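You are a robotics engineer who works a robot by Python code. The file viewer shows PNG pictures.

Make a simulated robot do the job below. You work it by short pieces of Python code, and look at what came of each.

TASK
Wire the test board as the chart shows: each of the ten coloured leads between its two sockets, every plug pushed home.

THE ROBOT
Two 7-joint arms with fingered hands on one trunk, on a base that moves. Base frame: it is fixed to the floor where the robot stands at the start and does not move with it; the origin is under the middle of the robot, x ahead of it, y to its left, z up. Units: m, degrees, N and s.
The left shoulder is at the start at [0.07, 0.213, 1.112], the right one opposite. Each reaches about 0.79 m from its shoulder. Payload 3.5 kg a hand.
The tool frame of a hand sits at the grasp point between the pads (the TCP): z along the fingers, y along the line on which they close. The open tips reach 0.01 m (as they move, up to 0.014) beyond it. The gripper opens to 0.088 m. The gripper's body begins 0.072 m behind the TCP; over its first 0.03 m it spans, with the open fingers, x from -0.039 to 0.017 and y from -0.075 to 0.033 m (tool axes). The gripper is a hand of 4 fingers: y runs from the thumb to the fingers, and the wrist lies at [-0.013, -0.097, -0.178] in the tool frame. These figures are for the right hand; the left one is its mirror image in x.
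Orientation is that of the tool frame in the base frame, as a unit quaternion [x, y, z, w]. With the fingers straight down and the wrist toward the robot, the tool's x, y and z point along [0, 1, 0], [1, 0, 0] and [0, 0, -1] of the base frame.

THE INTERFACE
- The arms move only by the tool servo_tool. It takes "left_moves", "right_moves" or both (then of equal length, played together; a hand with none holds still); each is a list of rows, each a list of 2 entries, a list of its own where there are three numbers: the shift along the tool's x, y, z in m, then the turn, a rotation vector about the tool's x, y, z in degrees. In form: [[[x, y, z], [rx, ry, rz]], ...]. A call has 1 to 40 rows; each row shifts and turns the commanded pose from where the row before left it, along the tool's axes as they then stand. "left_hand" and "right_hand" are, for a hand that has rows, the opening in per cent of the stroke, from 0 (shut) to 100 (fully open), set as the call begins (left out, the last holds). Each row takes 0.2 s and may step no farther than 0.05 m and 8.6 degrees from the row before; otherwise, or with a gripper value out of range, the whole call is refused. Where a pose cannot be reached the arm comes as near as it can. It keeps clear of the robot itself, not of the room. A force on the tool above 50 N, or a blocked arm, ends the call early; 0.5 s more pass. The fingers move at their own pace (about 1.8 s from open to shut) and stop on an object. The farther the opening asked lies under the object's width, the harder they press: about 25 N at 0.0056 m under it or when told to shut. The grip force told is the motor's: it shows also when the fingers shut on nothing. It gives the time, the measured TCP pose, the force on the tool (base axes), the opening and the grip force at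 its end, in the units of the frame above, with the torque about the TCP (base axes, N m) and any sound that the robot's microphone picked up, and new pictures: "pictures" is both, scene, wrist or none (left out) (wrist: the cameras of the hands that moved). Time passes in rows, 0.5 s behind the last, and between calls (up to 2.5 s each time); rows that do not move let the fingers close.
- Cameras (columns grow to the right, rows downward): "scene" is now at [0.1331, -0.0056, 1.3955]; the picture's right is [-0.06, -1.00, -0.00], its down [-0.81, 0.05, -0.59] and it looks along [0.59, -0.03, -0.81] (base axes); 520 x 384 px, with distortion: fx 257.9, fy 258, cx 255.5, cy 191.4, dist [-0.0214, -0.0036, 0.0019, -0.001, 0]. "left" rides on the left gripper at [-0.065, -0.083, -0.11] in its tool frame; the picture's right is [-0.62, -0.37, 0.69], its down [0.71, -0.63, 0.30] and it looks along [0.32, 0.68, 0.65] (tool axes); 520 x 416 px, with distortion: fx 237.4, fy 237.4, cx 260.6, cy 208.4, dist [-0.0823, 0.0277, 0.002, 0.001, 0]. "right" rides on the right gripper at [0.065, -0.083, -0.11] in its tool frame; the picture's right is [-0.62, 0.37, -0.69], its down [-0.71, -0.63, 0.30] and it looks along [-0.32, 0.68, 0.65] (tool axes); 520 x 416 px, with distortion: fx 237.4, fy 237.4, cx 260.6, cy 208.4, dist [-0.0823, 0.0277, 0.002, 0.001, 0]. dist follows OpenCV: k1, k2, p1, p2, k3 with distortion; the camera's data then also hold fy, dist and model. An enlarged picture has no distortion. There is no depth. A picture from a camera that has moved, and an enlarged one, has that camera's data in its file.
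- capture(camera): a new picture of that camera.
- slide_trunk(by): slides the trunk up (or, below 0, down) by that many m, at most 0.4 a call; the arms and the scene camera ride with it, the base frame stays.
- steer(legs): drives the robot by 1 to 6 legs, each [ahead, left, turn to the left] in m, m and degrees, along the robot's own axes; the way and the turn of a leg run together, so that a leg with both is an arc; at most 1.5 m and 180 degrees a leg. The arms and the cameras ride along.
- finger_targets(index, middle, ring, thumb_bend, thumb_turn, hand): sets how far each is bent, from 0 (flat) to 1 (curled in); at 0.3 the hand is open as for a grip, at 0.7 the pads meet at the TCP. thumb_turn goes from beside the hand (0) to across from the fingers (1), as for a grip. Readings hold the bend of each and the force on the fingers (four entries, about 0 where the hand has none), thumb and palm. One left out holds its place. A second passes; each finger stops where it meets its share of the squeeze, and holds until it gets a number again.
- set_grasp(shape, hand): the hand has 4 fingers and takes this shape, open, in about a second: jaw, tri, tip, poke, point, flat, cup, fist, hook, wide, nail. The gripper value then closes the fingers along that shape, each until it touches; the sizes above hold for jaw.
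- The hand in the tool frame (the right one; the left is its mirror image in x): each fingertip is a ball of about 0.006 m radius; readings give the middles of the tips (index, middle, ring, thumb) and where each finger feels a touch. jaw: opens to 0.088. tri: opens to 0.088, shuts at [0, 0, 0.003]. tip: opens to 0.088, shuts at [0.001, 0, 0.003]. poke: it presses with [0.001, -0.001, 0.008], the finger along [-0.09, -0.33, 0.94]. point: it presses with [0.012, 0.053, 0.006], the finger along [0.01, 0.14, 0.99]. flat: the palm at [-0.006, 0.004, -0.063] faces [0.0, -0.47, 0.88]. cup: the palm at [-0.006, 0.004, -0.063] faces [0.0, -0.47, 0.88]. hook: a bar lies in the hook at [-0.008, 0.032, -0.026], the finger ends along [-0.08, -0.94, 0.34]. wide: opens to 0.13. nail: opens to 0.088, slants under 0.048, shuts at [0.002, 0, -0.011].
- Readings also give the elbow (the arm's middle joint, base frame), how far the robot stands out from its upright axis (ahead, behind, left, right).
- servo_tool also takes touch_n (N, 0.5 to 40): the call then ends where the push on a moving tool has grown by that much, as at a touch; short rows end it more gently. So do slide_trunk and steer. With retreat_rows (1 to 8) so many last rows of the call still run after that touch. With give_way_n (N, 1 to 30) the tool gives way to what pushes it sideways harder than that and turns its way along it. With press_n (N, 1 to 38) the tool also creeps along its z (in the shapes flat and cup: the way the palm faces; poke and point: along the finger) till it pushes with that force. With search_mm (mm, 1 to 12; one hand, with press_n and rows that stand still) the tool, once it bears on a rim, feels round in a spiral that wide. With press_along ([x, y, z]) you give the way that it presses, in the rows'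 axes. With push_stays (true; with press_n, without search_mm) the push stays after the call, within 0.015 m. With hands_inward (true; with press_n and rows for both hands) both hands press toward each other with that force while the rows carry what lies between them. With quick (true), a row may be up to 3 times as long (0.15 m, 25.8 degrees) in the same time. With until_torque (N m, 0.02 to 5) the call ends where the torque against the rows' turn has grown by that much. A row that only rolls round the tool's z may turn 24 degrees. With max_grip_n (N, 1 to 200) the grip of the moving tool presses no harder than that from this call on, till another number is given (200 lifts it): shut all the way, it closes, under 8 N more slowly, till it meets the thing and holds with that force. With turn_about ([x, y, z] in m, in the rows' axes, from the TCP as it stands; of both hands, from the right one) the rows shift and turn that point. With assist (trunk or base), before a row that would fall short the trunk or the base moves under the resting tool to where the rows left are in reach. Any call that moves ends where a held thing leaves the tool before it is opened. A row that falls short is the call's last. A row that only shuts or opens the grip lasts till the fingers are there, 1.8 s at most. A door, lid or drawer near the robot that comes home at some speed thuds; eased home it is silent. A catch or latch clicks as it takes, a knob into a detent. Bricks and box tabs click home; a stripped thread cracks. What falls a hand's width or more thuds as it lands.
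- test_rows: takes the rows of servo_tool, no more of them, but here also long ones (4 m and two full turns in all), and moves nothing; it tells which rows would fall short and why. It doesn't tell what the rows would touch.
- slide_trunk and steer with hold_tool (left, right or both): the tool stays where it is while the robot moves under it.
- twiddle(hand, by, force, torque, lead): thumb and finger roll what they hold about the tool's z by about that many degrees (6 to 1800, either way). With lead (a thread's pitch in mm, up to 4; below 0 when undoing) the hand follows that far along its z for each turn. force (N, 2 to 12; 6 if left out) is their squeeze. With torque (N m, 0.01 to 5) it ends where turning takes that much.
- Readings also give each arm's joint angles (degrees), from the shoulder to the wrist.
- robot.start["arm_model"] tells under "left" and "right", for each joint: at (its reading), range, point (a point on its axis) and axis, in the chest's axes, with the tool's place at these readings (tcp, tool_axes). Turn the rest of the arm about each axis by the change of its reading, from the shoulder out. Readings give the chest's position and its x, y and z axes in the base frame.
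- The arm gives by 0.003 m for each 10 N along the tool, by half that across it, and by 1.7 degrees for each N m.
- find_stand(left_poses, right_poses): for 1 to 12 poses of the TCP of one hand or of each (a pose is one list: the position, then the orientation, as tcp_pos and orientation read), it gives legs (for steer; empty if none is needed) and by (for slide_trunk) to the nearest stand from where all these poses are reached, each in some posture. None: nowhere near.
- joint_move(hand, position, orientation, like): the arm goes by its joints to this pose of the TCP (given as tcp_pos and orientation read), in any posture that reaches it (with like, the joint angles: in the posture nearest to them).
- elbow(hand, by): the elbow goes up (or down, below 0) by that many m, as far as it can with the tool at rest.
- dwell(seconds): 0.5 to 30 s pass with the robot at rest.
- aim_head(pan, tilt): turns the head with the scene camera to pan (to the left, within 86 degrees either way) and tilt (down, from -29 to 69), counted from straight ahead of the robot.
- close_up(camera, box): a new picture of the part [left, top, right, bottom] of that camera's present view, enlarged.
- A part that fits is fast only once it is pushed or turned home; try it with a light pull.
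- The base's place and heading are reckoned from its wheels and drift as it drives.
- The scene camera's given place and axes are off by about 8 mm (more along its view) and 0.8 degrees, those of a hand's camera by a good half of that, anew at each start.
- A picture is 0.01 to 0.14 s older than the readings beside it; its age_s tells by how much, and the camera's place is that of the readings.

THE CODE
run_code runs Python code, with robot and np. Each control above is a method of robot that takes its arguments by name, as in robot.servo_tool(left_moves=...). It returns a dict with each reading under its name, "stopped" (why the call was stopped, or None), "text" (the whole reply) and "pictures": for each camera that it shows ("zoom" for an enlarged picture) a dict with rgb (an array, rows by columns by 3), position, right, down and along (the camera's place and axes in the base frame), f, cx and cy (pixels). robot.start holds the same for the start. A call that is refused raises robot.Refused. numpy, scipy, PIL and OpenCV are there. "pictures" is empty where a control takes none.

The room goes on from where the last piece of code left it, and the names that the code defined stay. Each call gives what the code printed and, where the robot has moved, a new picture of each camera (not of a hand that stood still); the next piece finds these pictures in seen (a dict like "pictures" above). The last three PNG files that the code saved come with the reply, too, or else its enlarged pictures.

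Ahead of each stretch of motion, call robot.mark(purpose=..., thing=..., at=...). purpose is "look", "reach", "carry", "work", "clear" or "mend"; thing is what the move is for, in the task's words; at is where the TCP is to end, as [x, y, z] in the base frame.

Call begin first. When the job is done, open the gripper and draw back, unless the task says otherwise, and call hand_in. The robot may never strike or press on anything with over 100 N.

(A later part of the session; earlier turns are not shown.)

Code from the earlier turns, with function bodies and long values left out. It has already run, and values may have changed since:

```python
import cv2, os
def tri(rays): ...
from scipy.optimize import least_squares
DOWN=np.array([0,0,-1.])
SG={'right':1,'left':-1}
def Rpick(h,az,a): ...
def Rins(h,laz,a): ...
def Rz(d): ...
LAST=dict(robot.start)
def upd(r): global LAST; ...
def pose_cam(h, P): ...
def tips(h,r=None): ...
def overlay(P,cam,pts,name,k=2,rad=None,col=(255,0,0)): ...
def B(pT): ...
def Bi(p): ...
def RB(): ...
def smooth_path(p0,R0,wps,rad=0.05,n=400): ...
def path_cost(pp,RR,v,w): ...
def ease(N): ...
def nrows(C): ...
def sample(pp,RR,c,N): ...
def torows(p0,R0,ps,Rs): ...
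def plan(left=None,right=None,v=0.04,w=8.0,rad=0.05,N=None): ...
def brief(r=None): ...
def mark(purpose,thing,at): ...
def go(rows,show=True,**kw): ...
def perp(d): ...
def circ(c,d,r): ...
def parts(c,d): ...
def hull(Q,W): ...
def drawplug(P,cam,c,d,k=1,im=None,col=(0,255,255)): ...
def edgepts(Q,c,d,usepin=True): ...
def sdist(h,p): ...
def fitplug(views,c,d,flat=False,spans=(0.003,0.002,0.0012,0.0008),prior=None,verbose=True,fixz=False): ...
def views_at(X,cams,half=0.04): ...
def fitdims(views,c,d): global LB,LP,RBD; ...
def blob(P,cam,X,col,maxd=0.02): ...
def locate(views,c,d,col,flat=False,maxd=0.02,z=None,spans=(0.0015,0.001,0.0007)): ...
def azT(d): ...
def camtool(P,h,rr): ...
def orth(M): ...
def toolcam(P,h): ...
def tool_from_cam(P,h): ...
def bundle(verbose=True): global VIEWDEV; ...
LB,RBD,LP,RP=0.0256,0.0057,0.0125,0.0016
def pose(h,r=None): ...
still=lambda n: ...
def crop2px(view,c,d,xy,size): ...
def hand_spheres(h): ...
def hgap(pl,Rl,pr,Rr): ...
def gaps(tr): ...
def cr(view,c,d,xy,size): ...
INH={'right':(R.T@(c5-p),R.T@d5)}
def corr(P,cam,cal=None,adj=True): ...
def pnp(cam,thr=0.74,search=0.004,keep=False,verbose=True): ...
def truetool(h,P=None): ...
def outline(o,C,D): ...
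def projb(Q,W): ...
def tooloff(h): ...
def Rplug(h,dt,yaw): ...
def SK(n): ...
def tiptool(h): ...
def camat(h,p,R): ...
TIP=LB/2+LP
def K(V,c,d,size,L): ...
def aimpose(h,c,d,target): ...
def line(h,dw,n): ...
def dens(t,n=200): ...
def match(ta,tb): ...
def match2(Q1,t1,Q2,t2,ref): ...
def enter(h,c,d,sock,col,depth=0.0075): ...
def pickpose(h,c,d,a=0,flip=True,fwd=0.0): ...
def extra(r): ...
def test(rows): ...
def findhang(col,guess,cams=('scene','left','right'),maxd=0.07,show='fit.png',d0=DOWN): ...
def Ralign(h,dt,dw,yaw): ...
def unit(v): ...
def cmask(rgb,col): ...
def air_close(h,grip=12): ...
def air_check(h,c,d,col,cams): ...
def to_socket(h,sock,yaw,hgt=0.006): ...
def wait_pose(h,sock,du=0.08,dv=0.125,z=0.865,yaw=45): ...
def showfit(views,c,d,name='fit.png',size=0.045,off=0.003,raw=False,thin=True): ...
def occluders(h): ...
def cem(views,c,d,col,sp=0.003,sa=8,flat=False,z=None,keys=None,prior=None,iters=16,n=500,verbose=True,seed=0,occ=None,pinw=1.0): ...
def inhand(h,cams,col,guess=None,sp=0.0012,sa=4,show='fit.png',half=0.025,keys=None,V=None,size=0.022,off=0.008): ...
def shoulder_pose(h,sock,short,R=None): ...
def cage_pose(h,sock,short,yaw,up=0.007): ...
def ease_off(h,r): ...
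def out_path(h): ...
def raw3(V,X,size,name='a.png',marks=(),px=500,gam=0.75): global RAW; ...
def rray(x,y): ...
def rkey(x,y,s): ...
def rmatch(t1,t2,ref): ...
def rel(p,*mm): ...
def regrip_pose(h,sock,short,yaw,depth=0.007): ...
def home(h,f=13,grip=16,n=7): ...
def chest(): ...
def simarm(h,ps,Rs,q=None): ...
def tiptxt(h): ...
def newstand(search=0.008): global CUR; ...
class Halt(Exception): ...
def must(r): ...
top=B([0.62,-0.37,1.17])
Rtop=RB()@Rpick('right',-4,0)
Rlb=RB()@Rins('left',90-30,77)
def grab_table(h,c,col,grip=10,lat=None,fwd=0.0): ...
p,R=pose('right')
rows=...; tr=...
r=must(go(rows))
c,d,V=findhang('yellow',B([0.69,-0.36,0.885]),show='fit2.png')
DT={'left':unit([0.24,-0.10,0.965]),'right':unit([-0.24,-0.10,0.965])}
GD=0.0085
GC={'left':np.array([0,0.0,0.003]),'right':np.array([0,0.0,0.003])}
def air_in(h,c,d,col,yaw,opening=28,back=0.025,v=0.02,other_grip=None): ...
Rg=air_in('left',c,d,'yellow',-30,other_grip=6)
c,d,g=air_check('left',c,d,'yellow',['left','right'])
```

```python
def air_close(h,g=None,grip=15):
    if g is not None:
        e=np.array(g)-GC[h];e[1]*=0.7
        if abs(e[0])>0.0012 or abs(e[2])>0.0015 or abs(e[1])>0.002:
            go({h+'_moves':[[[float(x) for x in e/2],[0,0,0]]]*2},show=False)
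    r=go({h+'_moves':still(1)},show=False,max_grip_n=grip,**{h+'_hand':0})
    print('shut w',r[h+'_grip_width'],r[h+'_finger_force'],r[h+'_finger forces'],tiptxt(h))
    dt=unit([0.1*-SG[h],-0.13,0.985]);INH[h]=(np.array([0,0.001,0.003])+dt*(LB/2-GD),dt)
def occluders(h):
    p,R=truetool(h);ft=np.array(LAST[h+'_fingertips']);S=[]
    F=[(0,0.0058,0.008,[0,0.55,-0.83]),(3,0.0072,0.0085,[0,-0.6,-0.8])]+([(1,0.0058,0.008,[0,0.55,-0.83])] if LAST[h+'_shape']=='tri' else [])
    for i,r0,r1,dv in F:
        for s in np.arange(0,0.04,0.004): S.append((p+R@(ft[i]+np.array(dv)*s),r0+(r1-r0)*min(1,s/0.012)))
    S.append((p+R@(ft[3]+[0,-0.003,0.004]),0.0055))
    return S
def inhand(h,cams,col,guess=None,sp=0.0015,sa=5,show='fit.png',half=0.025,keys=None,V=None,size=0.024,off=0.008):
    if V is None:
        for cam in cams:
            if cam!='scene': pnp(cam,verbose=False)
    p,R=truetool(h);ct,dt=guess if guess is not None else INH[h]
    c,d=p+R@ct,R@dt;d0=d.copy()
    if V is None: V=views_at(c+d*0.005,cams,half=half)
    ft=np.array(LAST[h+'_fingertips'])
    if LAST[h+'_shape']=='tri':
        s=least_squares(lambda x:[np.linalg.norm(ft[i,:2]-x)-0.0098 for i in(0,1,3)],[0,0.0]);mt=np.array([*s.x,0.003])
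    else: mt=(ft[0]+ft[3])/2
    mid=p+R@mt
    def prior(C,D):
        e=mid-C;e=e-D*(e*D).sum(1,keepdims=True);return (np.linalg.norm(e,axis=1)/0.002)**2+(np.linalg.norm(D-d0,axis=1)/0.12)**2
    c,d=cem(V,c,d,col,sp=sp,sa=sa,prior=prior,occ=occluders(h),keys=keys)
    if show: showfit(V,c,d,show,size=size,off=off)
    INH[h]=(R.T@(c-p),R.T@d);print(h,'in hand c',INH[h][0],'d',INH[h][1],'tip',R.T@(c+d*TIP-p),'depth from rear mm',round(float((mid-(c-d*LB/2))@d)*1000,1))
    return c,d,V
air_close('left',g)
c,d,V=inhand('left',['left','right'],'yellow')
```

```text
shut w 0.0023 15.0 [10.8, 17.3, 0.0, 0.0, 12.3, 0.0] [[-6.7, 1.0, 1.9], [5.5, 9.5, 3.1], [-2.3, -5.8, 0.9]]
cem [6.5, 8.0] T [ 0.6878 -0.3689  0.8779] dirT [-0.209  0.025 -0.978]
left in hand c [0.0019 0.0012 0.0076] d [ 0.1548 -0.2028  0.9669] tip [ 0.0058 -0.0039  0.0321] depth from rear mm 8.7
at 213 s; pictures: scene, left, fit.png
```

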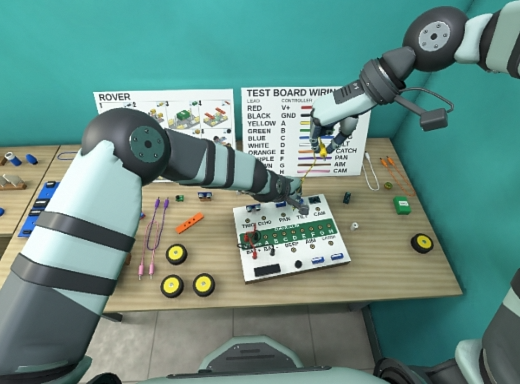

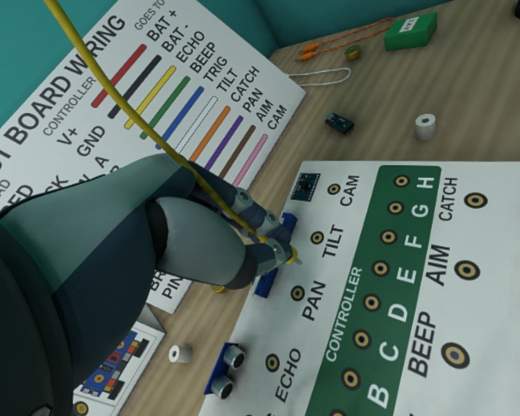

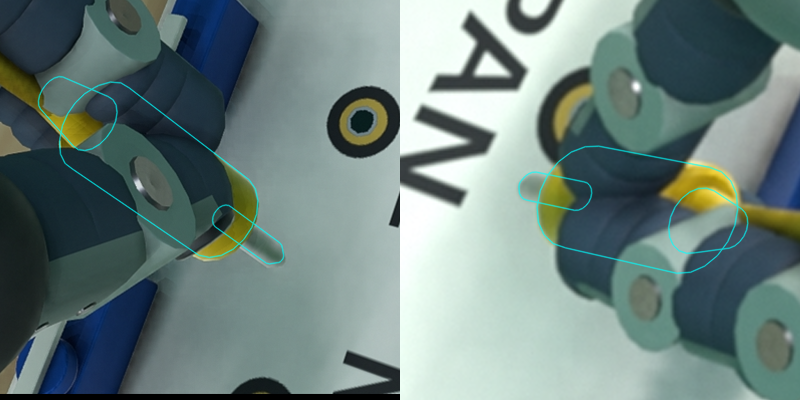

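```python
p,R=truetool('left');V=views_at(p,['scene','left','right'],half=0.025);raw3(V,p+R@[0,0,0.008],0.026,marks=list(np.array(LAST['left_fingertips'])[[0,1,3]]@R.T+p))
```

```text
at 213 s; pictures: a.png
```

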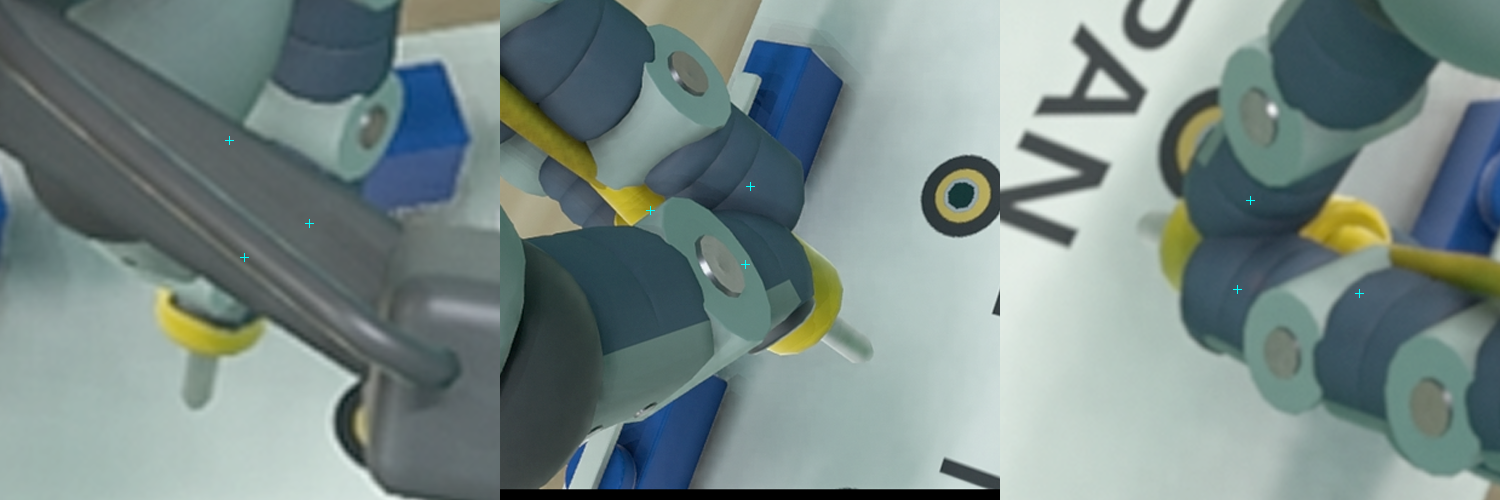

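```python
tp,e=tri([rray(197,407),rray(870,358),rray(1139,223)]);print(R.T@(tp-p),e)
c,d,V=inhand('left',['scene','left','right'],'yellow',V=V,keys=[rkey(197,407,TIP),rkey(870,358,TIP),rkey(1139,223,TIP)],guess=(np.array([0.001,-0.002,0.01]),unit([0.05,-0.2,0.98])),sp=0.003,sa=8)
```

```text
[ 0.0071 -0.0035  0.0348] [np.float64(0.0002094007458123614), np.float64(5.5704814607723616e-05), np.float64(0.00015571054693014238)]
cem [6.8, 7.7, 6.8] T [ 0.6893 -0.3684  0.8755] dirT [-0.254  0.018 -0.967]
left in hand c [0.0037 0.0023 0.0097] d [ 0.1256 -0.2389  0.9629] tip [ 0.0069 -0.0037  0.034 ] depth from rear mm 6.8
at 213 s; pictures: fit.png
```

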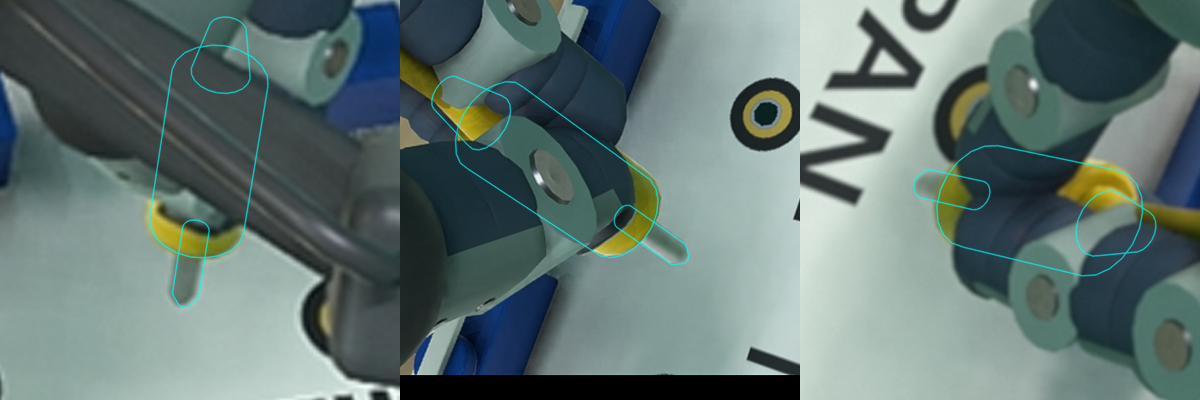

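```python
mark('mend','yellow lead',pose('left')[0])
r=go({'left_moves':still(4)},show=False,left_hand=20)
p,R=truetool('left');c=p+R@(GC['left']+DT['left']*(LB/2-GD));d=R@DT['left']
```

```text
at 215 s; pictures: scene, left
```

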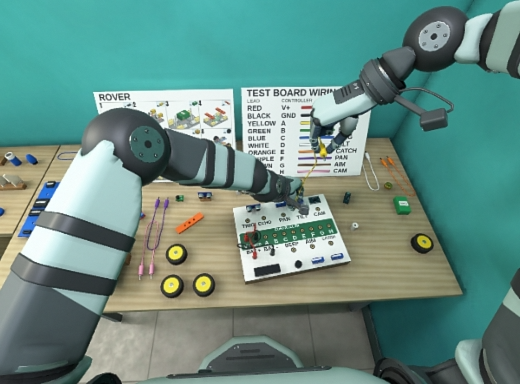

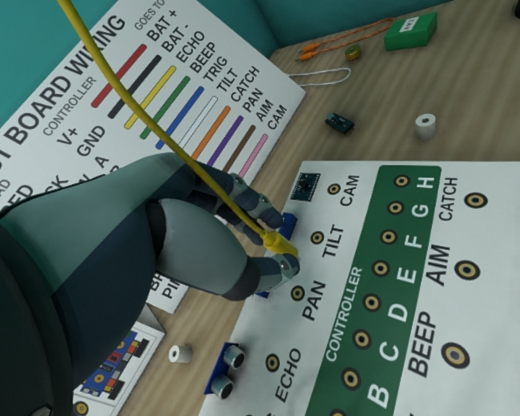

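```python
def air_check(h,c,d,col,cams,w=0.004):
    for cam in cams:
        if cam!='scene': pnp(cam,verbose=False)
    c0,d0=c.copy(),d.copy()
    prior=lambda C,D:(np.linalg.norm(C-c0,axis=1)/w)**2+(np.linalg.norm(D-d0,axis=1)/0.05)**2
    V=views_at(c,cams,half=0.025);c,d=cem(V,c,d,col,sp=0.002,sa=3,prior=prior,occ=occluders(h));showfit(V,c,d,size=0.026)
    p,R=truetool(h);g=R.T@(c-d*(LB/2-GD)-p);dt=R.T@d
    print('moved mm',np.round((c-c0)*1000,1),'grip point in tool mm',np.round(g*1000,1),'d',dt,'tips',tiptxt(h));return c,d,g
c,d,g=air_check('left',c,d,'yellow',['left','right'])
```

```text
cem [12.5, 22.7] T [ 0.6872 -0.3693  0.877 ] dirT [-0.061  0.024 -0.998]
moved mm [ 1.4 -0.1 -1.5] grip point in tool mm [0.5 1.3 4.4] d [ 0.2289 -0.0733  0.9707] tips [[-7.6, 15.1, 3.5], [8.0, 14.8, 2.5], [-0.8, -16.1, 2.3]]
at 215 s; pictures: fit.png
```

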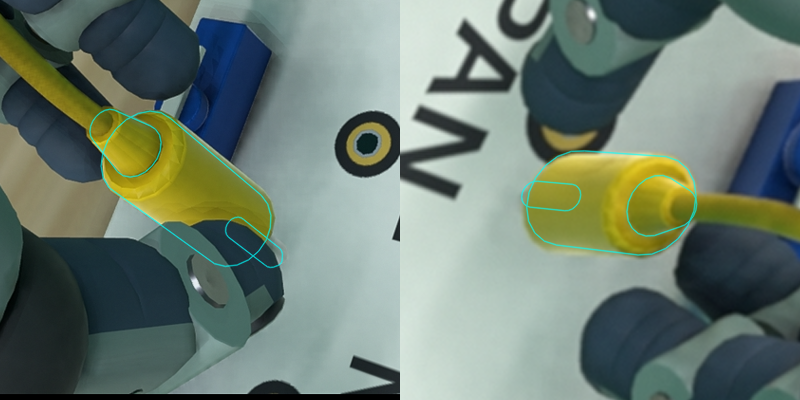

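```python
go({'left_moves':[[[0.0005,0.0008,0.0016],[0,0,0]]]},show=False)
air_close('left',None,grip=7)
c,d,V=inhand('left',['scene','left','right'],'yellow')
```

```text
shut w 0.0068 6.6 [3.1, 3.2, 0.0, 0.0, 6.0, 0.0] [[-6.7, 6.7, 2.6], [7.0, 7.9, 2.8], [0.6, -9.8, 0.9]]
cem [5.0, 8.8, 10.0] T [ 0.6865 -0.3682  0.875 ] dirT [-0.109 -0.016 -0.994]
left in hand c [ 0.0019 -0.0002  0.0086] d [ 0.1705 -0.0973  0.9805] tip [ 0.0063 -0.0027  0.0334] depth from rear mm 7.0
at 217 s; pictures: scene, left, fit.png
```

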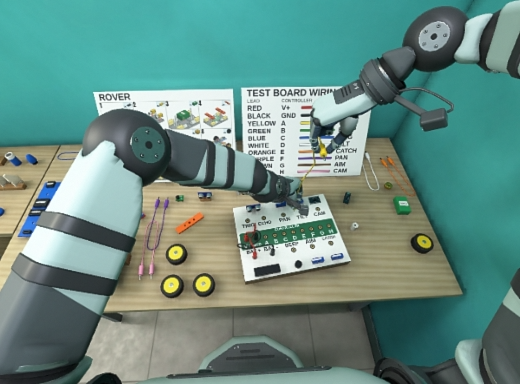

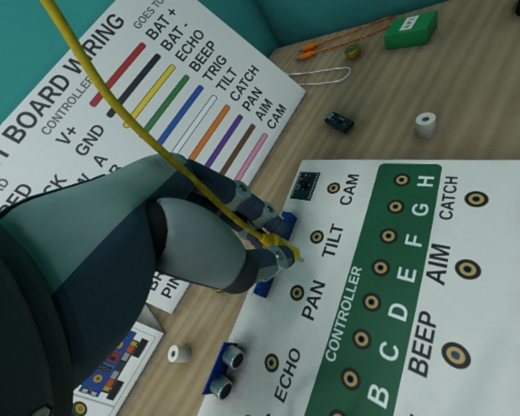

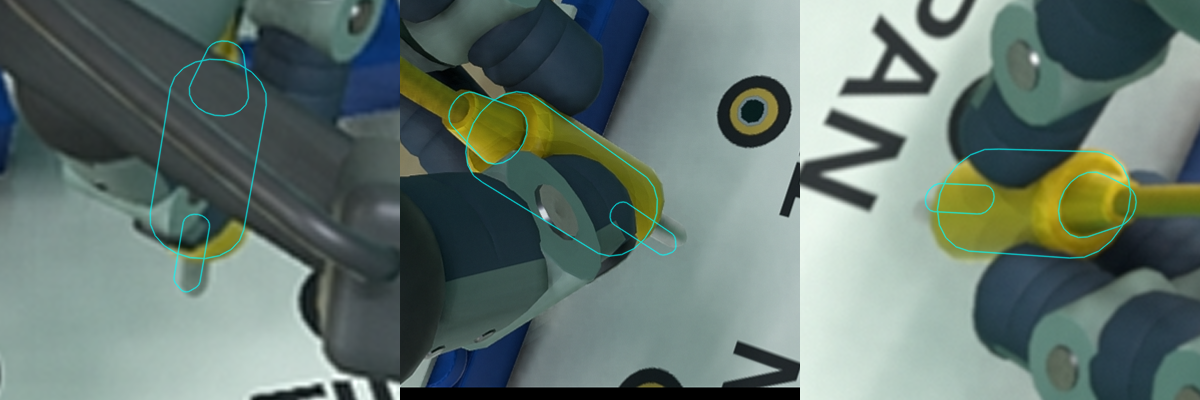

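```python
def cmask(rgb,col):
    hsv=cv2.cvtColor(cv2.GaussianBlur(np.ascontiguousarray(rgb),(0,0),0.8),cv2.COLOR_RGB2HSV).astype(float);H,S_,V_=hsv[...,0]*2,hsv[...,1]/255,hsv[...,2]/255
    def hue(a,w): return np.abs((H-a+180)%360-180)<w
    return {'black':(V_<0.2)&(S_<0.45),'red':hue(0,14)&(S_>0.25)&(V_>0.12),'yellow':(hue(60,18)&(S_>0.58)|hue(59,8)&(S_>0.3))&(V_>0.12),'green':hue(122,20)&(S_>0.3)&(V_>0.12),
            'blue':hue(220,12)&(S_>0.55)&(V_>0.2),'white':(S_<0.13)&(V_>0.5),'orange':hue(26,9)&(S_>0.62)&(V_>0.25),'purple':hue(268,18)&(S_>0.2)&(V_>0.12),
            'brown':hue(25,10)&(S_>0.45)&(V_>0.12)&(V_<0.65),'pink':hue(335,24)&(S_>0.12)&(V_>0.3)}[col]
c,d,V=inhand('left',['scene','left','right'],'yellow',V=V,show='fit2.png')
def exchange(A,col,Bend,Aend,Bvia,Avia,sb,yaw=30):
    Bh='left' if A=='right' else 'right';Ra=pose(A)[1];Rb=pose(Bh)[1]
    rows,tr=plan(**{A:[(B(Avia),Ra),(B(Aend),Ra)],Bh:[(B(Bvia),Rb),(B(Bend),Rb)]},v=0.03)
    D=[float(np.linalg.norm(a-b)) for a,b in zip(tr['left'][0],tr['right'][0])];print('gap',round(gaps(tr).min(),3),'dist',np.round(D,2));assert test(rows) and gaps(tr).min()>0.02
    mark('carry',col+' lead',tr[Bh][0][-1])
    r=must(go(rows,show=False));print(Bh,tiptxt(Bh),r[Bh+'_finger_force'])
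    s=-SG[A];R2=RB()@Rins(A,s*(90-yaw),76)
    rows,tr=plan(**{A:[(B(np.array(Aend)+[0.005,s*0.035,-0.005]),pose(A)[1]),(B(sb),R2)]},v=0.03)
    rows[A+'_moves']=still(2)+rows[A+'_moves'];assert test(rows)
    mark('reach',col+' lead',B(sb))
    r=must(go(rows,show=False,**{A+'_hand':45}))
    if LAST[A+'_shape']!='tri': upd(robot.set_grasp(shape='tri',hand=A))
    brief();print(Bh,tiptxt(Bh))
exchange('right','yellow',Bend=[0.66,-0.305,1.125],Aend=[0.60,-0.42,0.995],Bvia=[0.68,-0.29,0.98],Avia=[0.60,-0.455,1.09],sb=[0.665,-0.425,0.915])
```

```text
cem [6.9, 15.2, 12.9] T [ 0.6868 -0.3686  0.8747] dirT [-0.146 -0.041 -0.988]
left in hand c [0.0019 0.0002 0.009 ] d [ 0.1304 -0.1169  0.9846] tip [ 0.0052 -0.0027  0.0339] depth from rear mm 6.7
gap 0.078 dist [0.29 0.27 0.24 0.22 0.21 0.19 0.17 0.16 0.16 0.17 0.18 0.18]
TEST: every row is in reach
left [[-8.2, 6.1, 3.1], [7.5, 6.9, 3.0], [0.6, -9.8, 0.9]] 6.9
TEST: every row is in reach
left T [ 0.661  -0.3046  1.127 ] F [0.2, 0.4, 0.0] w 0.0042 gf 6.9 q [146.7, 5.9, 47.1, 103.0, 17.9, -14.0, -5.0] elb [ 0.43 -0.01  1.43]
right T [ 0.6649 -0.4267  0.9146] F [-0.6, -0.1, 0.6] w 0.0793 gf 0.0 q [126.9, 7.5, -18.7, 109.6, -44.8, 3.6, -35.1] elb [ 0.5  -0.49  1.34]
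left [[-6.6, 5.1, 4.4], [7.9, 5.8, 3.4], [-1.2, -9.1, 1.7]]
at 225 s; pictures: scene, right, left, fit2.png
```

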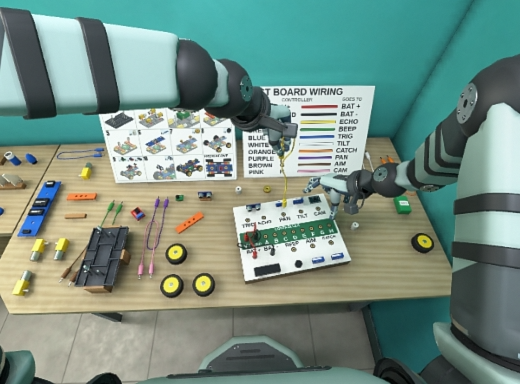

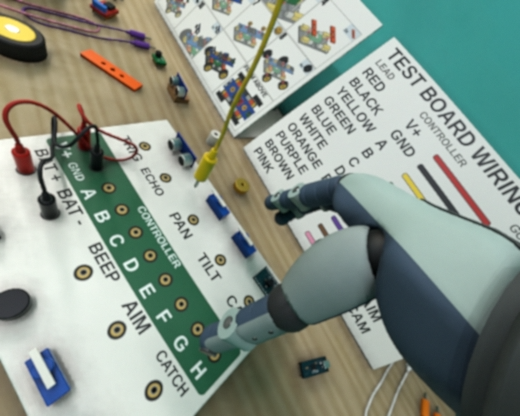

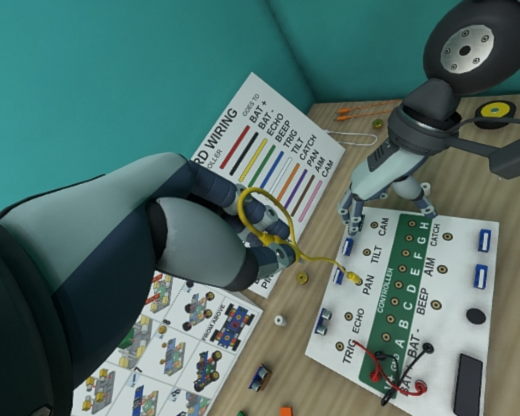

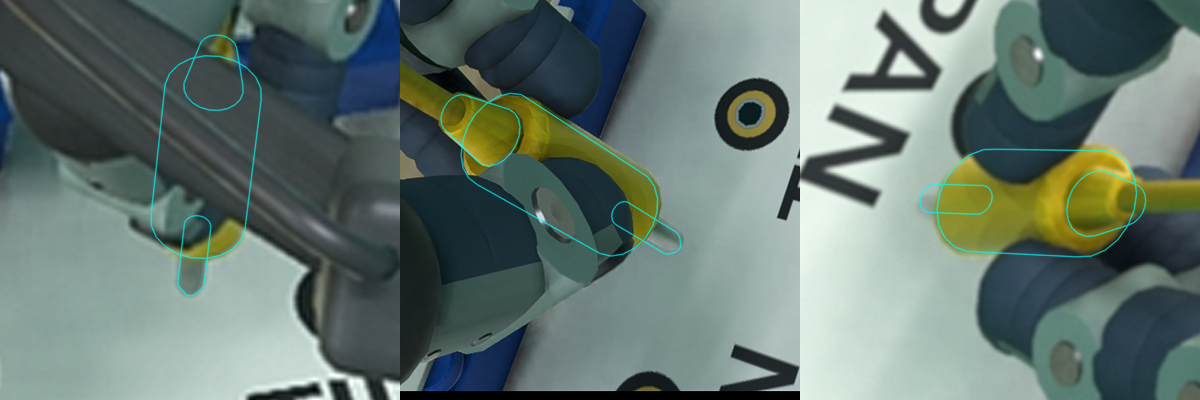

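```python
import inspect
names=['findhang','air_in','air_check','air_close','exchange','to_socket','wait_pose','inhand','enter','home','ease_off','out_path','plan','go','must','gaps','test','line','still','mark','upd','pose','truetool','tooloff','grab_table','pickpose','regrip_pose','rmatch','newstand','leg_to','cem','cmask','views_at','zoom_at','cu','big','showfit','blob','occluders','Rpick','Rins','Rplug','Ralign','sols','best','simarm','brief','tiptxt','pnp','raw3','rkey','tri','ray','onz','corr','scenemap','orthoT']
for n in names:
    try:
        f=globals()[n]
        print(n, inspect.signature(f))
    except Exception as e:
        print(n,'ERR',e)
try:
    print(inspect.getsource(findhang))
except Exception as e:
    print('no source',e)
```

```text
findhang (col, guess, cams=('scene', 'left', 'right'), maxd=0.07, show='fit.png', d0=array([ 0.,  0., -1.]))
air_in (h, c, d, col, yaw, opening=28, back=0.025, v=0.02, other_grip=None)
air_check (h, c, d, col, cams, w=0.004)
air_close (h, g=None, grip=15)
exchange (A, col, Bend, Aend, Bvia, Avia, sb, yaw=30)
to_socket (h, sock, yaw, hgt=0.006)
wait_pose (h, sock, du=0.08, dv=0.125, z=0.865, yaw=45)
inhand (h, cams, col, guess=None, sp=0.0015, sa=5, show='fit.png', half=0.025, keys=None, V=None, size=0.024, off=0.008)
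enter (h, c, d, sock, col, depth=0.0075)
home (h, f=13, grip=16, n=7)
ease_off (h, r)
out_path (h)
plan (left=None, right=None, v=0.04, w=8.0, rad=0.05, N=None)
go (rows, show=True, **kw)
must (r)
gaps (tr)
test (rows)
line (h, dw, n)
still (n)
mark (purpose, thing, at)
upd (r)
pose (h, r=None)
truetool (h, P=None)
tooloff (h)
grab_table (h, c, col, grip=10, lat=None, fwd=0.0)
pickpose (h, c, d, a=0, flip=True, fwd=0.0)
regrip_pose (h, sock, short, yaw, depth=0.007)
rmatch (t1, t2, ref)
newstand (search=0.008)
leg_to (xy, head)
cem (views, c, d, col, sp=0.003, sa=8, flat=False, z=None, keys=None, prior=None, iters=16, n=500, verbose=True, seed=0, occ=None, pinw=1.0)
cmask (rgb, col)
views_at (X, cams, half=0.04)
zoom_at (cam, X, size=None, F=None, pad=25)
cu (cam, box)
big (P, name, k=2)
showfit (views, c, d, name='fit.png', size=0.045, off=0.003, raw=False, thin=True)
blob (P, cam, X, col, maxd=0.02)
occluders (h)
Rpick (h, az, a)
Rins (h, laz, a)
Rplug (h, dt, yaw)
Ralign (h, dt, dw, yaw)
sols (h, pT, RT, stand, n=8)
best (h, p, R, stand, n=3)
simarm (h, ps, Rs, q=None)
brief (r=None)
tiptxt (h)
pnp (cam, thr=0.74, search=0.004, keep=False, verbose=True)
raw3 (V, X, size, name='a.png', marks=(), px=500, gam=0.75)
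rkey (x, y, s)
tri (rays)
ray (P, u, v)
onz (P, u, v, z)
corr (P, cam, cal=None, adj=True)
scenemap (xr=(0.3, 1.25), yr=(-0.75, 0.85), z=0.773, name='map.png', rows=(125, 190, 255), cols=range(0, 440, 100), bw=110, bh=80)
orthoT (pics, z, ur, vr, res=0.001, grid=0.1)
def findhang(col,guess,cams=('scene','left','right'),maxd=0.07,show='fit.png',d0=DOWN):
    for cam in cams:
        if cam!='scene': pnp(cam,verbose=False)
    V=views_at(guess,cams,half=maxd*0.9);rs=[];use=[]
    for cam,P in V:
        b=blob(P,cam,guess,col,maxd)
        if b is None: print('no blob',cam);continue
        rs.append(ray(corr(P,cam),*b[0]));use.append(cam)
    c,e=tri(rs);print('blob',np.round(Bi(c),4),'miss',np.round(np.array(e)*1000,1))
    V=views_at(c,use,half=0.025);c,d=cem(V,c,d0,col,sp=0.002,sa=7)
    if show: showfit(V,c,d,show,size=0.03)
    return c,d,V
at 225 s; pictures: none, as the robot has not moved
```

```python
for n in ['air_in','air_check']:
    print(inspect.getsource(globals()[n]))
c,d,V=findhang('yellow',B([0.665,-0.345,0.885]))
print(Bi(c),RB().T@d);brief()
```

```text
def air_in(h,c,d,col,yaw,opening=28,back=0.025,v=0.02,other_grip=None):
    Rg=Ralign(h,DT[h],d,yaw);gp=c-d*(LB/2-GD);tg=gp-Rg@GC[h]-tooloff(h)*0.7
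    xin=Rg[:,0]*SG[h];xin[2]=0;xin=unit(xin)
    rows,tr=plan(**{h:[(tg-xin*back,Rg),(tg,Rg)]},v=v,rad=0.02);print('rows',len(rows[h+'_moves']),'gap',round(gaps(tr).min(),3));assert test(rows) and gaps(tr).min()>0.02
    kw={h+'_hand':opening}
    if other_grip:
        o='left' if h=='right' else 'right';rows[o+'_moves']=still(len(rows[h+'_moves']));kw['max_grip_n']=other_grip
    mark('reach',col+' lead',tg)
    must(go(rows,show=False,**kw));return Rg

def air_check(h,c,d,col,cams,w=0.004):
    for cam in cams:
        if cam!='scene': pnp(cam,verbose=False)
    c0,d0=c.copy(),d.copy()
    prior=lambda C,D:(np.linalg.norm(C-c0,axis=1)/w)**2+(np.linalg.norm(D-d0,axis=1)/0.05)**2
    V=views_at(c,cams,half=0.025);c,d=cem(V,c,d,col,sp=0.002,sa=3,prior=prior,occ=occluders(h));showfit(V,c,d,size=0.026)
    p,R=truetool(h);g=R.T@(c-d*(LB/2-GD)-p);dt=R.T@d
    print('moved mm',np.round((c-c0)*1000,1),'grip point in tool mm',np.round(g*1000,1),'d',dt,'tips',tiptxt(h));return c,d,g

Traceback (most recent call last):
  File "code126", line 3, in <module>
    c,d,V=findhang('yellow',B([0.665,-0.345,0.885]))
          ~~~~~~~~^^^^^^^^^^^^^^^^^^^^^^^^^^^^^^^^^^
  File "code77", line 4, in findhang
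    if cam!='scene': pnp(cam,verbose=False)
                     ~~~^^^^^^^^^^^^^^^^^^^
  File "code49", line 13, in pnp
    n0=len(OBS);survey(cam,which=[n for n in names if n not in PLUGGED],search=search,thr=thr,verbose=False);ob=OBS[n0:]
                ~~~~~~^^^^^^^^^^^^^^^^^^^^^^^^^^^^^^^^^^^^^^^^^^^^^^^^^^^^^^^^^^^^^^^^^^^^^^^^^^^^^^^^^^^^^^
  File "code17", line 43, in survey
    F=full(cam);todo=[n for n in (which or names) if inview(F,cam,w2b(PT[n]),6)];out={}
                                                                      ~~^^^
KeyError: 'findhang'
at 226 s; pictures: none, as the robot has not moved
```

```python
names=['V+','GND','A','B','C','D','E','F','G','H','BAT+','BAT-','TRIG','ECHO','BEEP','PAN','TILT','CAM','AIM','CATCH']
for n_ in names: print(n_,np.round(Bi(SK(n_)),4))
c,d,V=findhang('yellow',B([0.665,-0.345,0.885]))
print(Bi(c),RB().T@d);brief()
```

```text
V+ [ 0.6235 -0.2317  0.7965]
GND [ 0.6275 -0.2594  0.7965]
A [ 0.6316 -0.287   0.7965]
B [ 0.6357 -0.3147  0.7965]
C [ 0.6399 -0.3423  0.7965]
D [ 0.6439 -0.3699  0.7965]
E [ 0.648  -0.3975  0.7965]
F [ 0.6521 -0.4251  0.7966]
G [ 0.6562 -0.4528  0.7965]
H [ 0.6603 -0.4805  0.7965]
BAT+ [ 0.5722 -0.2535  0.7966]
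BAT- [ 0.5795 -0.3028  0.7965]
TRIG [ 0.6868 -0.2365  0.7965]
ECHO [ 0.6941 -0.2858  0.7965]
BEEP [ 0.5886 -0.364   0.7965]
PAN [ 0.7031 -0.3471  0.7966]
TILT [ 0.7113 -0.4023  0.7965]
CAM [ 0.7195 -0.4576  0.7965]
AIM [ 0.5968 -0.4192  0.7965]
CATCH [ 0.6049 -0.4745  0.7965]
blob [ 0.6836 -0.3386  0.8896] miss [0.3 0.6 0.5]
cem [25.0, 21.2, 29.7] T [ 0.6841 -0.3389  0.8879] dirT [-0.083 -0.077 -0.994]
[ 0.6841 -0.3389  0.8879] [-0.0829 -0.0766 -0.9936]
left T [ 0.661  -0.3046  1.127 ] F [0.2, 0.4, 0.0] w 0.0042 gf 6.9 q [146.7, 5.9, 47.1, 103.0, 17.9, -14.0, -5.0] elb [ 0.43 -0.01  1.43]
right T [ 0.6649 -0.4267  0.9146] F [-0.6, -0.1, 0.6] w 0.0793 gf 0.0 q [126.9, 7.5, -18.7, 109.6, -44.8, 3.6, -35.1] elb [ 0.5  -0.49  1.34]
at 226 s; pictures: fit.png
```

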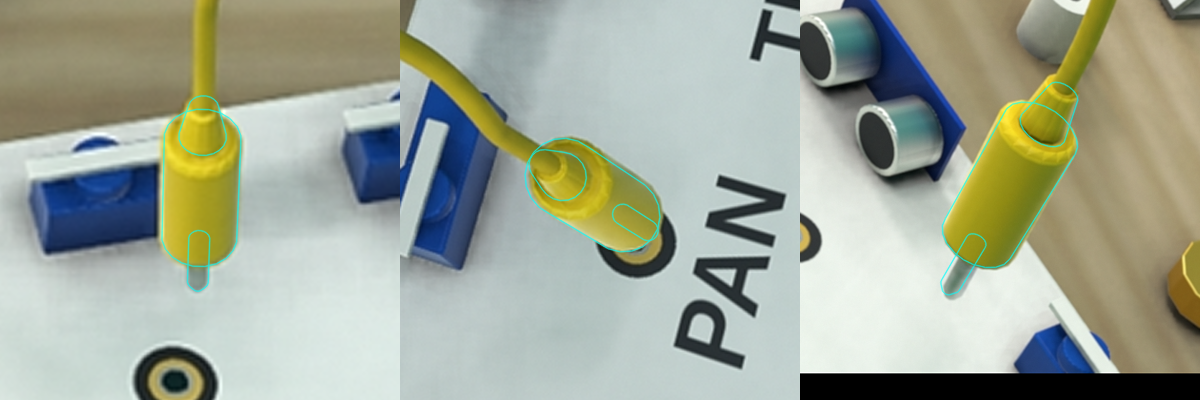

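```python
Rg=air_in('right',c,d,'yellow',30)
c,d,g=air_check('right',c,d,'yellow',['left','right'])
```

```text
rows 8 gap 0.083
TEST: every row is in reach
cem [20.7, 23.1] T [ 0.6799 -0.3415  0.888 ] dirT [-0.095 -0.084 -0.992]
moved mm [-3.4 -3.6  0. ] grip point in tool mm [-0.6 -5.5  2.2] d [-0.247  -0.1163  0.962 ] tips [[6.9, 18.2, 3.0], [-6.9, 19.4, 4.0], [-0.4, -19.1, 0.8]]
at 228 s; pictures: scene, right, fit.png
```

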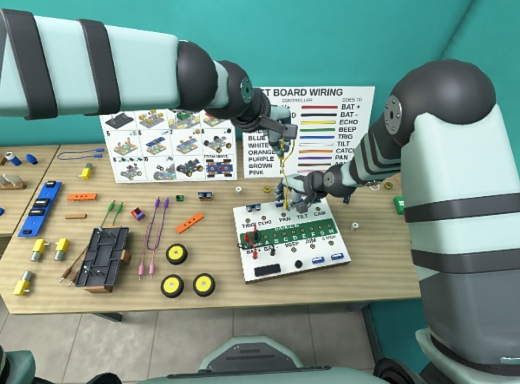

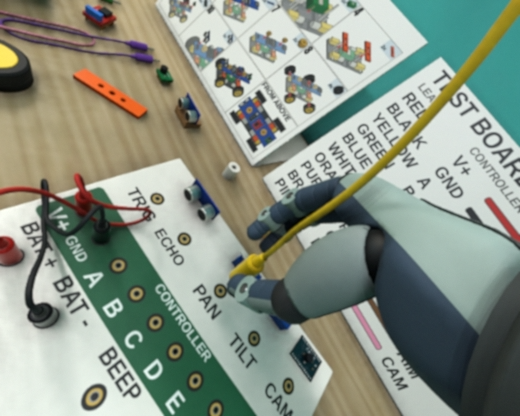

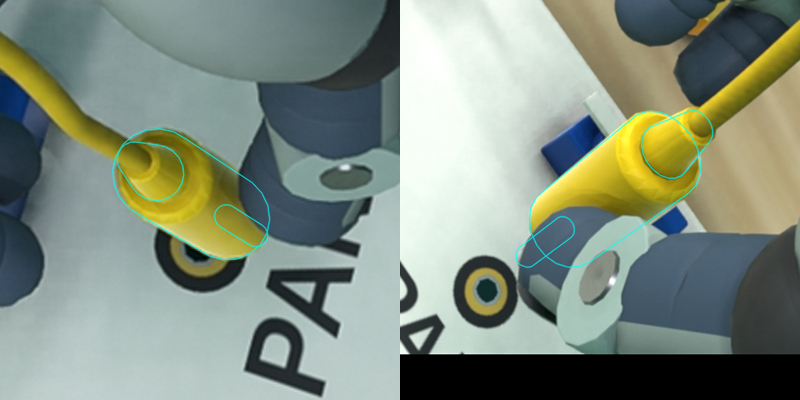

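```python
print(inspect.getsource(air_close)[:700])
air_close('right',g,grip=7)
print(tiptxt('left'))
```

```text
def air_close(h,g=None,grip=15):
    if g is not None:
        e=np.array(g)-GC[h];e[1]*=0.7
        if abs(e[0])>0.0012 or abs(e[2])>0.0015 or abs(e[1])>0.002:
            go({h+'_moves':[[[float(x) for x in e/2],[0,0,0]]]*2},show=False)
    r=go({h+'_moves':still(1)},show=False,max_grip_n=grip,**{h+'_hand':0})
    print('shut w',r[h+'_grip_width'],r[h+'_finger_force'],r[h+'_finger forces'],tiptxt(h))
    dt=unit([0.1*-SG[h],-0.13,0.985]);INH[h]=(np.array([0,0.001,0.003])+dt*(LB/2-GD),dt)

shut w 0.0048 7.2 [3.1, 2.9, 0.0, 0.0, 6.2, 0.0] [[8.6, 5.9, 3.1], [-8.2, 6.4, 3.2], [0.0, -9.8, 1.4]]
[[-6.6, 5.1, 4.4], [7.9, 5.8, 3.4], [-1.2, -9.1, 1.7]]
at 231 s; pictures: scene, right
```

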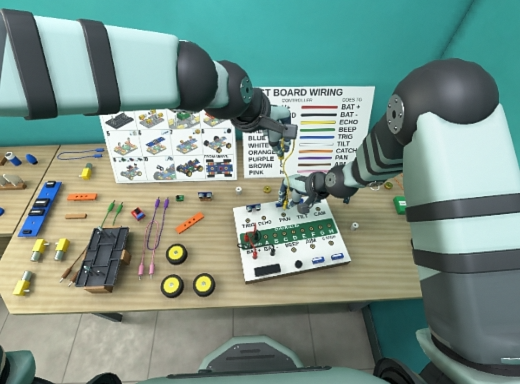

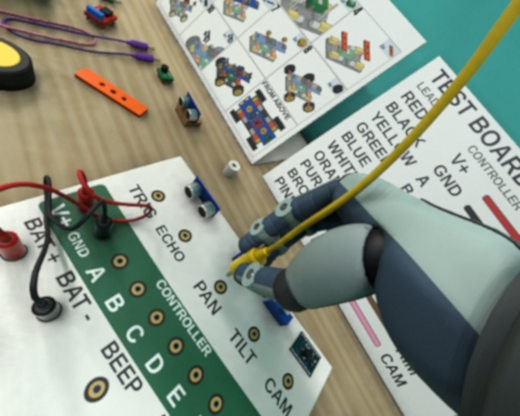

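```python
pre,Ri=to_socket('right','A',25)
wp,Rw=wait_pose('left','A')
pr,Rr=pose('right');pl,Rl=pose('left')
print(Bi(pre),Bi(wp))
rows,tr=plan(right=[(B([0.650,-0.305,0.88]),Ri),(pre+[0,0,0.025],Ri),(pre,Ri)],left=[(B([0.69,-0.19,1.03]),Rw),(wp,Rw)],v=0.03,rad=0.03)
G=gaps(tr);print(len(G),np.round(G,3),[round(float(np.linalg.norm(a-b)),3) for a,b in zip(tr['left'][0],tr['right'][0])])
assert test(rows) and G.min()>0.02
mark('carry','yellow lead',pre)
must(go(rows));print(tiptxt('left'),tiptxt('right'))
```

```text
[ 0.6305 -0.2879  0.835 ] [ 0.7116 -0.162   0.865 ]
14 [0.086 0.089 0.094 0.101 0.11  0.114 0.111 0.103 0.098 0.097 0.099 0.1   0.102 0.103] [0.231, 0.225, 0.215, 0.206, 0.199, 0.194, 0.187, 0.175, 0.163, 0.156, 0.152, 0.152, 0.152, 0.153]
TEST: every row is in reach
left T [ 0.7135 -0.1612  0.8648] F [0.0, 0.0, 0.6] w 0.0042 gf 6.9 q [109.4, 20.8, 24.9, 96.3, -10.9, 3.5, -57.5] elb [0.52 0.07 1.26]
right T [ 0.6301 -0.2865  0.834 ] F [-1.2, 0.2, -0.8] w 0.0047 gf 7.0 q [114.8, -9.2, 5.5, 117.9, -19.0, 45.2, -21.3] elb [ 0.52 -0.39  1.29]
[[-6.6, 5.1, 4.4], [7.9, 5.8, 3.4], [-1.2, -9.1, 1.7]] [[8.6, 5.9, 3.1], [-8.2, 6.4, 3.2], [0.0, -9.8, 1.4]]
at 235 s; pictures: scene, right, left
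```

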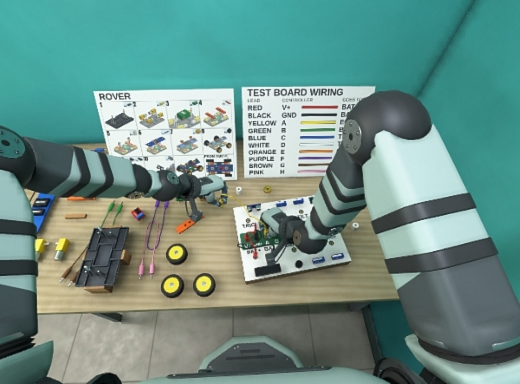

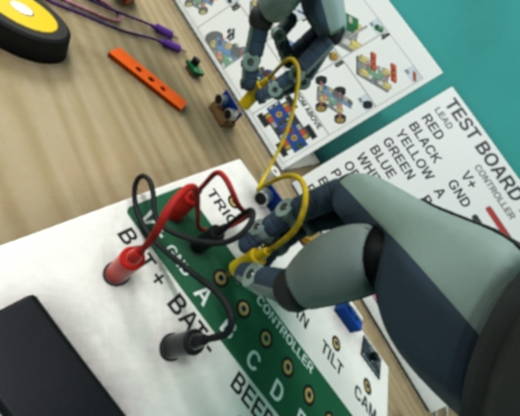

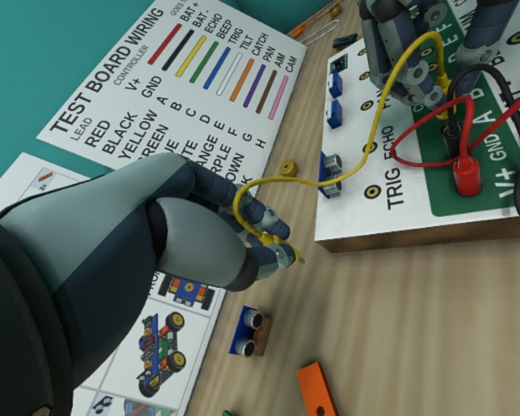

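```python
c,d,V=inhand('right',['left','right'],'yellow')
print('tip',Bi(c+d*TIP),'sock',Bi(SK('A')))
```

```text
cem [16.5, 17.7] T [ 0.6316 -0.2859  0.8265] dirT [ 0.072 -0.022 -0.997]
right in hand c [ 0.     -0.0008  0.0074] d [-0.146  -0.0788  0.9861] tip [-0.0037 -0.0028  0.0323] depth from rear mm 8.4
tip [ 0.6334 -0.2864  0.8013] sock [ 0.6316 -0.287   0.7965]
at 235 s; pictures: fit.png
```

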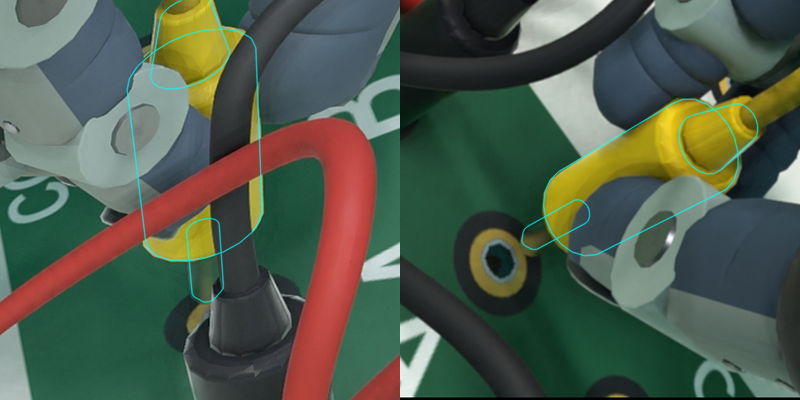

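```python
raw3(V,c+d*(TIP-0.004),0.012,'a.png',marks=[c+d*TIP,SK('A')],gam=0.55)
```

```text
at 235 s; pictures: a.png
```

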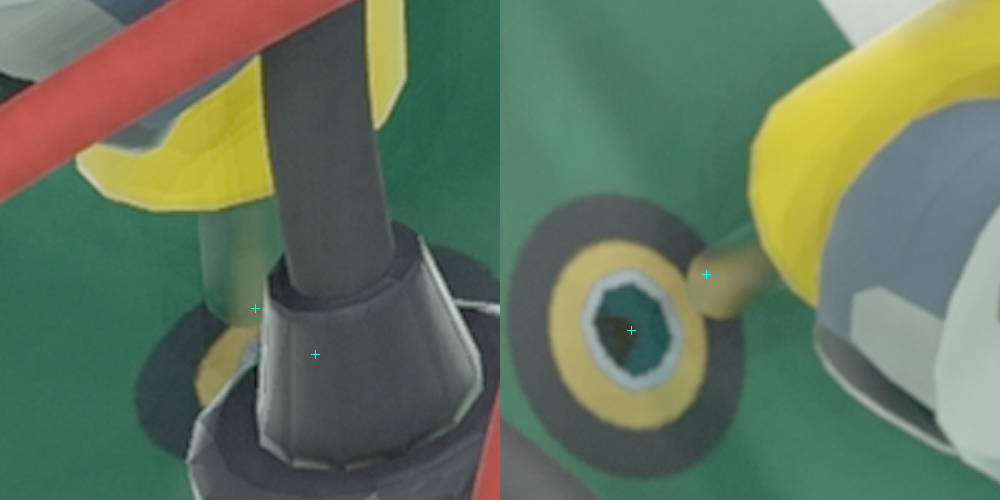

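```python
c,d,V=inhand('right',None,'yellow',V=V,keys=[rkey(247,312,TIP),rkey(707,292,TIP)],sp=0.0008,sa=2)
sunk,pg=enter('right',c,d,'A','yellow')
if sunk>0.004:
    ok=home('right');print('snap',ok)
```

```text
cem [16.3, 16.0] T [ 0.6316 -0.2859  0.8262] dirT [ 0.08  -0.038 -0.996]
right in hand c [-0.     -0.0009  0.0077] d [-0.164  -0.0776  0.9834] tip [-0.0042 -0.0028  0.0325] depth from rear mm 8.1
rows 7 tip depth mm 5.5 F [0.4, 0.4, 1.7]
pressed mm [ 1.2 -1.  -4.8] F [-0.7, -0.6, 12.4] [[8.1, 4.9, 2.3], [-6.0, 8.0, 2.7], [-0.3, -8.7, 2.1]] [9.2, 11.6, 0.0, 0.1, 17.2, 0.0]
snap False
at 238 s; pictures: scene, right, fit.png
```

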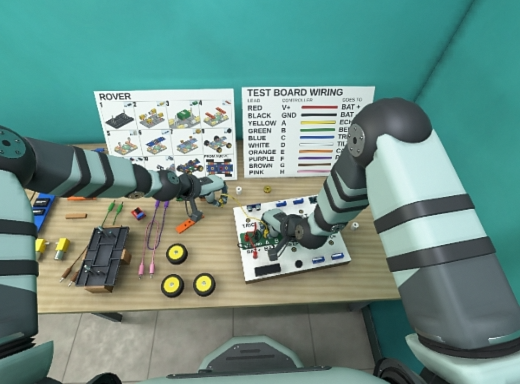

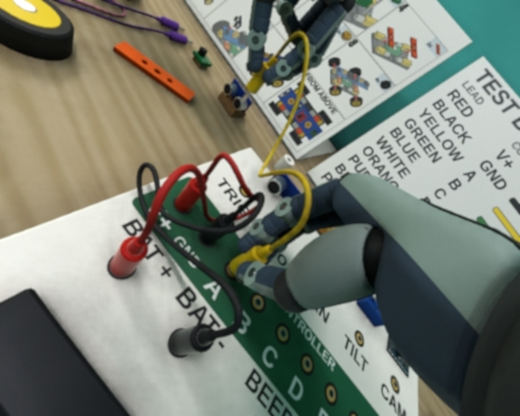

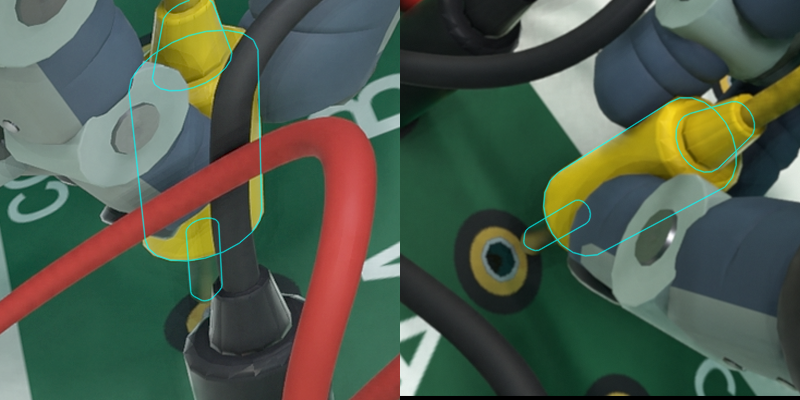

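```python
print(LAST['text'][:1500])
for cam in('left','right'): pnp(cam,verbose=False)
V=views_at(SK('A')+[0,0,0.014],['left','right','scene'],half=0.025)
showfit(V,SK('A')+[0,0,LB/2],DOWN,size=0.024,off=0.0)
print(Bi(pose('right')[0]),Bi(truetool('right')[0]))
```

```text
time_s: 238.0
left_tcp_pos: [0.7253, 0.0416, 0.866]
left_orientation: [0.858, 0.506, -0.025, 0.087]
left_contact_force: [0.5, -0.8, -0.5]
left_mean force: [0.0, -0.15, 0.05]
left_torque: [-0.02, 0.02, 0.03]
left_grip_width: 0.0042
left_finger_force: 7.3
left_shape: tri
left_bend: [0.7, 0.69, 1.0, 0.67, 1.0]
left_finger forces: [3.2, 4.1, 0.0, 0.1, 5.7, 0.1]
left_fingertips: [[-0.0066, 0.0051, 0.0044], [0.0079, 0.0058, 0.0034], [0.0212, -0.0036, -0.0547], [-0.0012, -0.0091, 0.0017]]
left_touch: [[-0.0047, 0.0038, 0.0026], [0.005, 0.0052, 0.0035], -, [-0.0007, -0.0056, 0.0025]]
left_joint angles: [109.3, 20.7, 24.9, 96.1, -10.9, 3.4, -57.5]
left_elbow: [0.4751, 0.2154, 1.2584]
right_tcp_pos: [0.6837, -0.1027, 0.8194]
right_orientation: [0.415, 0.905, 0.07, -0.056]
right_contact_force: [-0.7, -0.6, 12.4]
right_mean force: [-0.01, -0.96, 8.97]
right_torque: [0.02, -0.03, -0.01]
right_grip_width: 0.004
right_finger_force: 16.2
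right_shape: tri
right_bend: [0.7, 0.69, 1.0, 0.66, 1.0]
right_finger forces: [9.2, 11.6, 0.0, 0.1, 17.2, 0.0]
right_fingertips: [[0.0081, 0.0049, 0.0023], [-0.006, 0.008, 0.0027], [-0.0212, -0.0034, -0.055], [-0.0003, -0.0087, 0.0021]]
right_touch: [[0.0059, 0.0036, 0.0016], [-0.003, 0.0057, 0.006], -, [-0.0002, -0.0056, 0.0026]]
right_joint angles: [111.9, -7.1, 3.9, 113.5, -22.3, 38.8, -22.0]
right_elbow: [0.62, -0.2445, 1.2766]
right joints allow a turn about the tool's z of: [220.0, -190.0]
trunk travel left (down, up): [-0.755, 0.085]
robot x, y, headi
[ 0.6325 -0.2885  0.8194] [ 0.6331 -0.2881  0.8191]
at 238 s; pictures: fit.png
```

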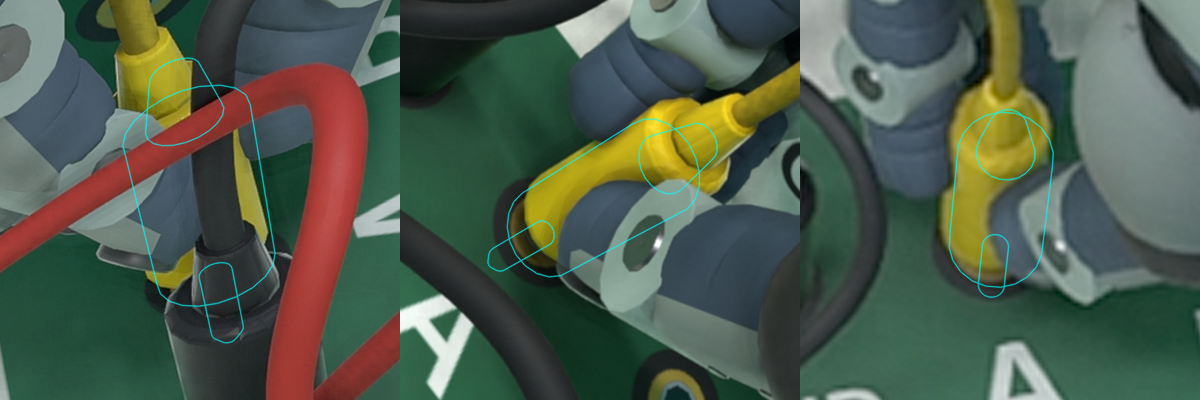

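```python
S_=SK('A')
def prior(C,D):
    s=(S_[2]-0.003-C[:,2])/D[:,2];X=C+D*s[:,None];return (np.linalg.norm(X[:,:2]-S_[:2],axis=1)/0.0006)**2
c,d=cem(V,S_+[0,0,LB/2+0.0035],DOWN,'yellow',sp=0.001,sa=4,prior=prior,occ=occluders('right'))
showfit(V,c,d,size=0.024,off=0.0)
print('short mm',(c[2]-LB/2-S_[2])*1000)
p,R=truetool('right');print('grip depth from rear',((p+R@np.array([0,0.001,0.003]))-(c-d*LB/2))@d, R.T@d)
```

```text
cem [9.9, 13.4, 7.1] T [ 0.6327 -0.2864  0.8135] dirT [-0.071  0.025 -0.997]
short mm 4.148349238217053
grip depth from rear 0.0099908292048773 [-0.1092 -0.1344  0.9849]
at 238 s; pictures: fit.png
```

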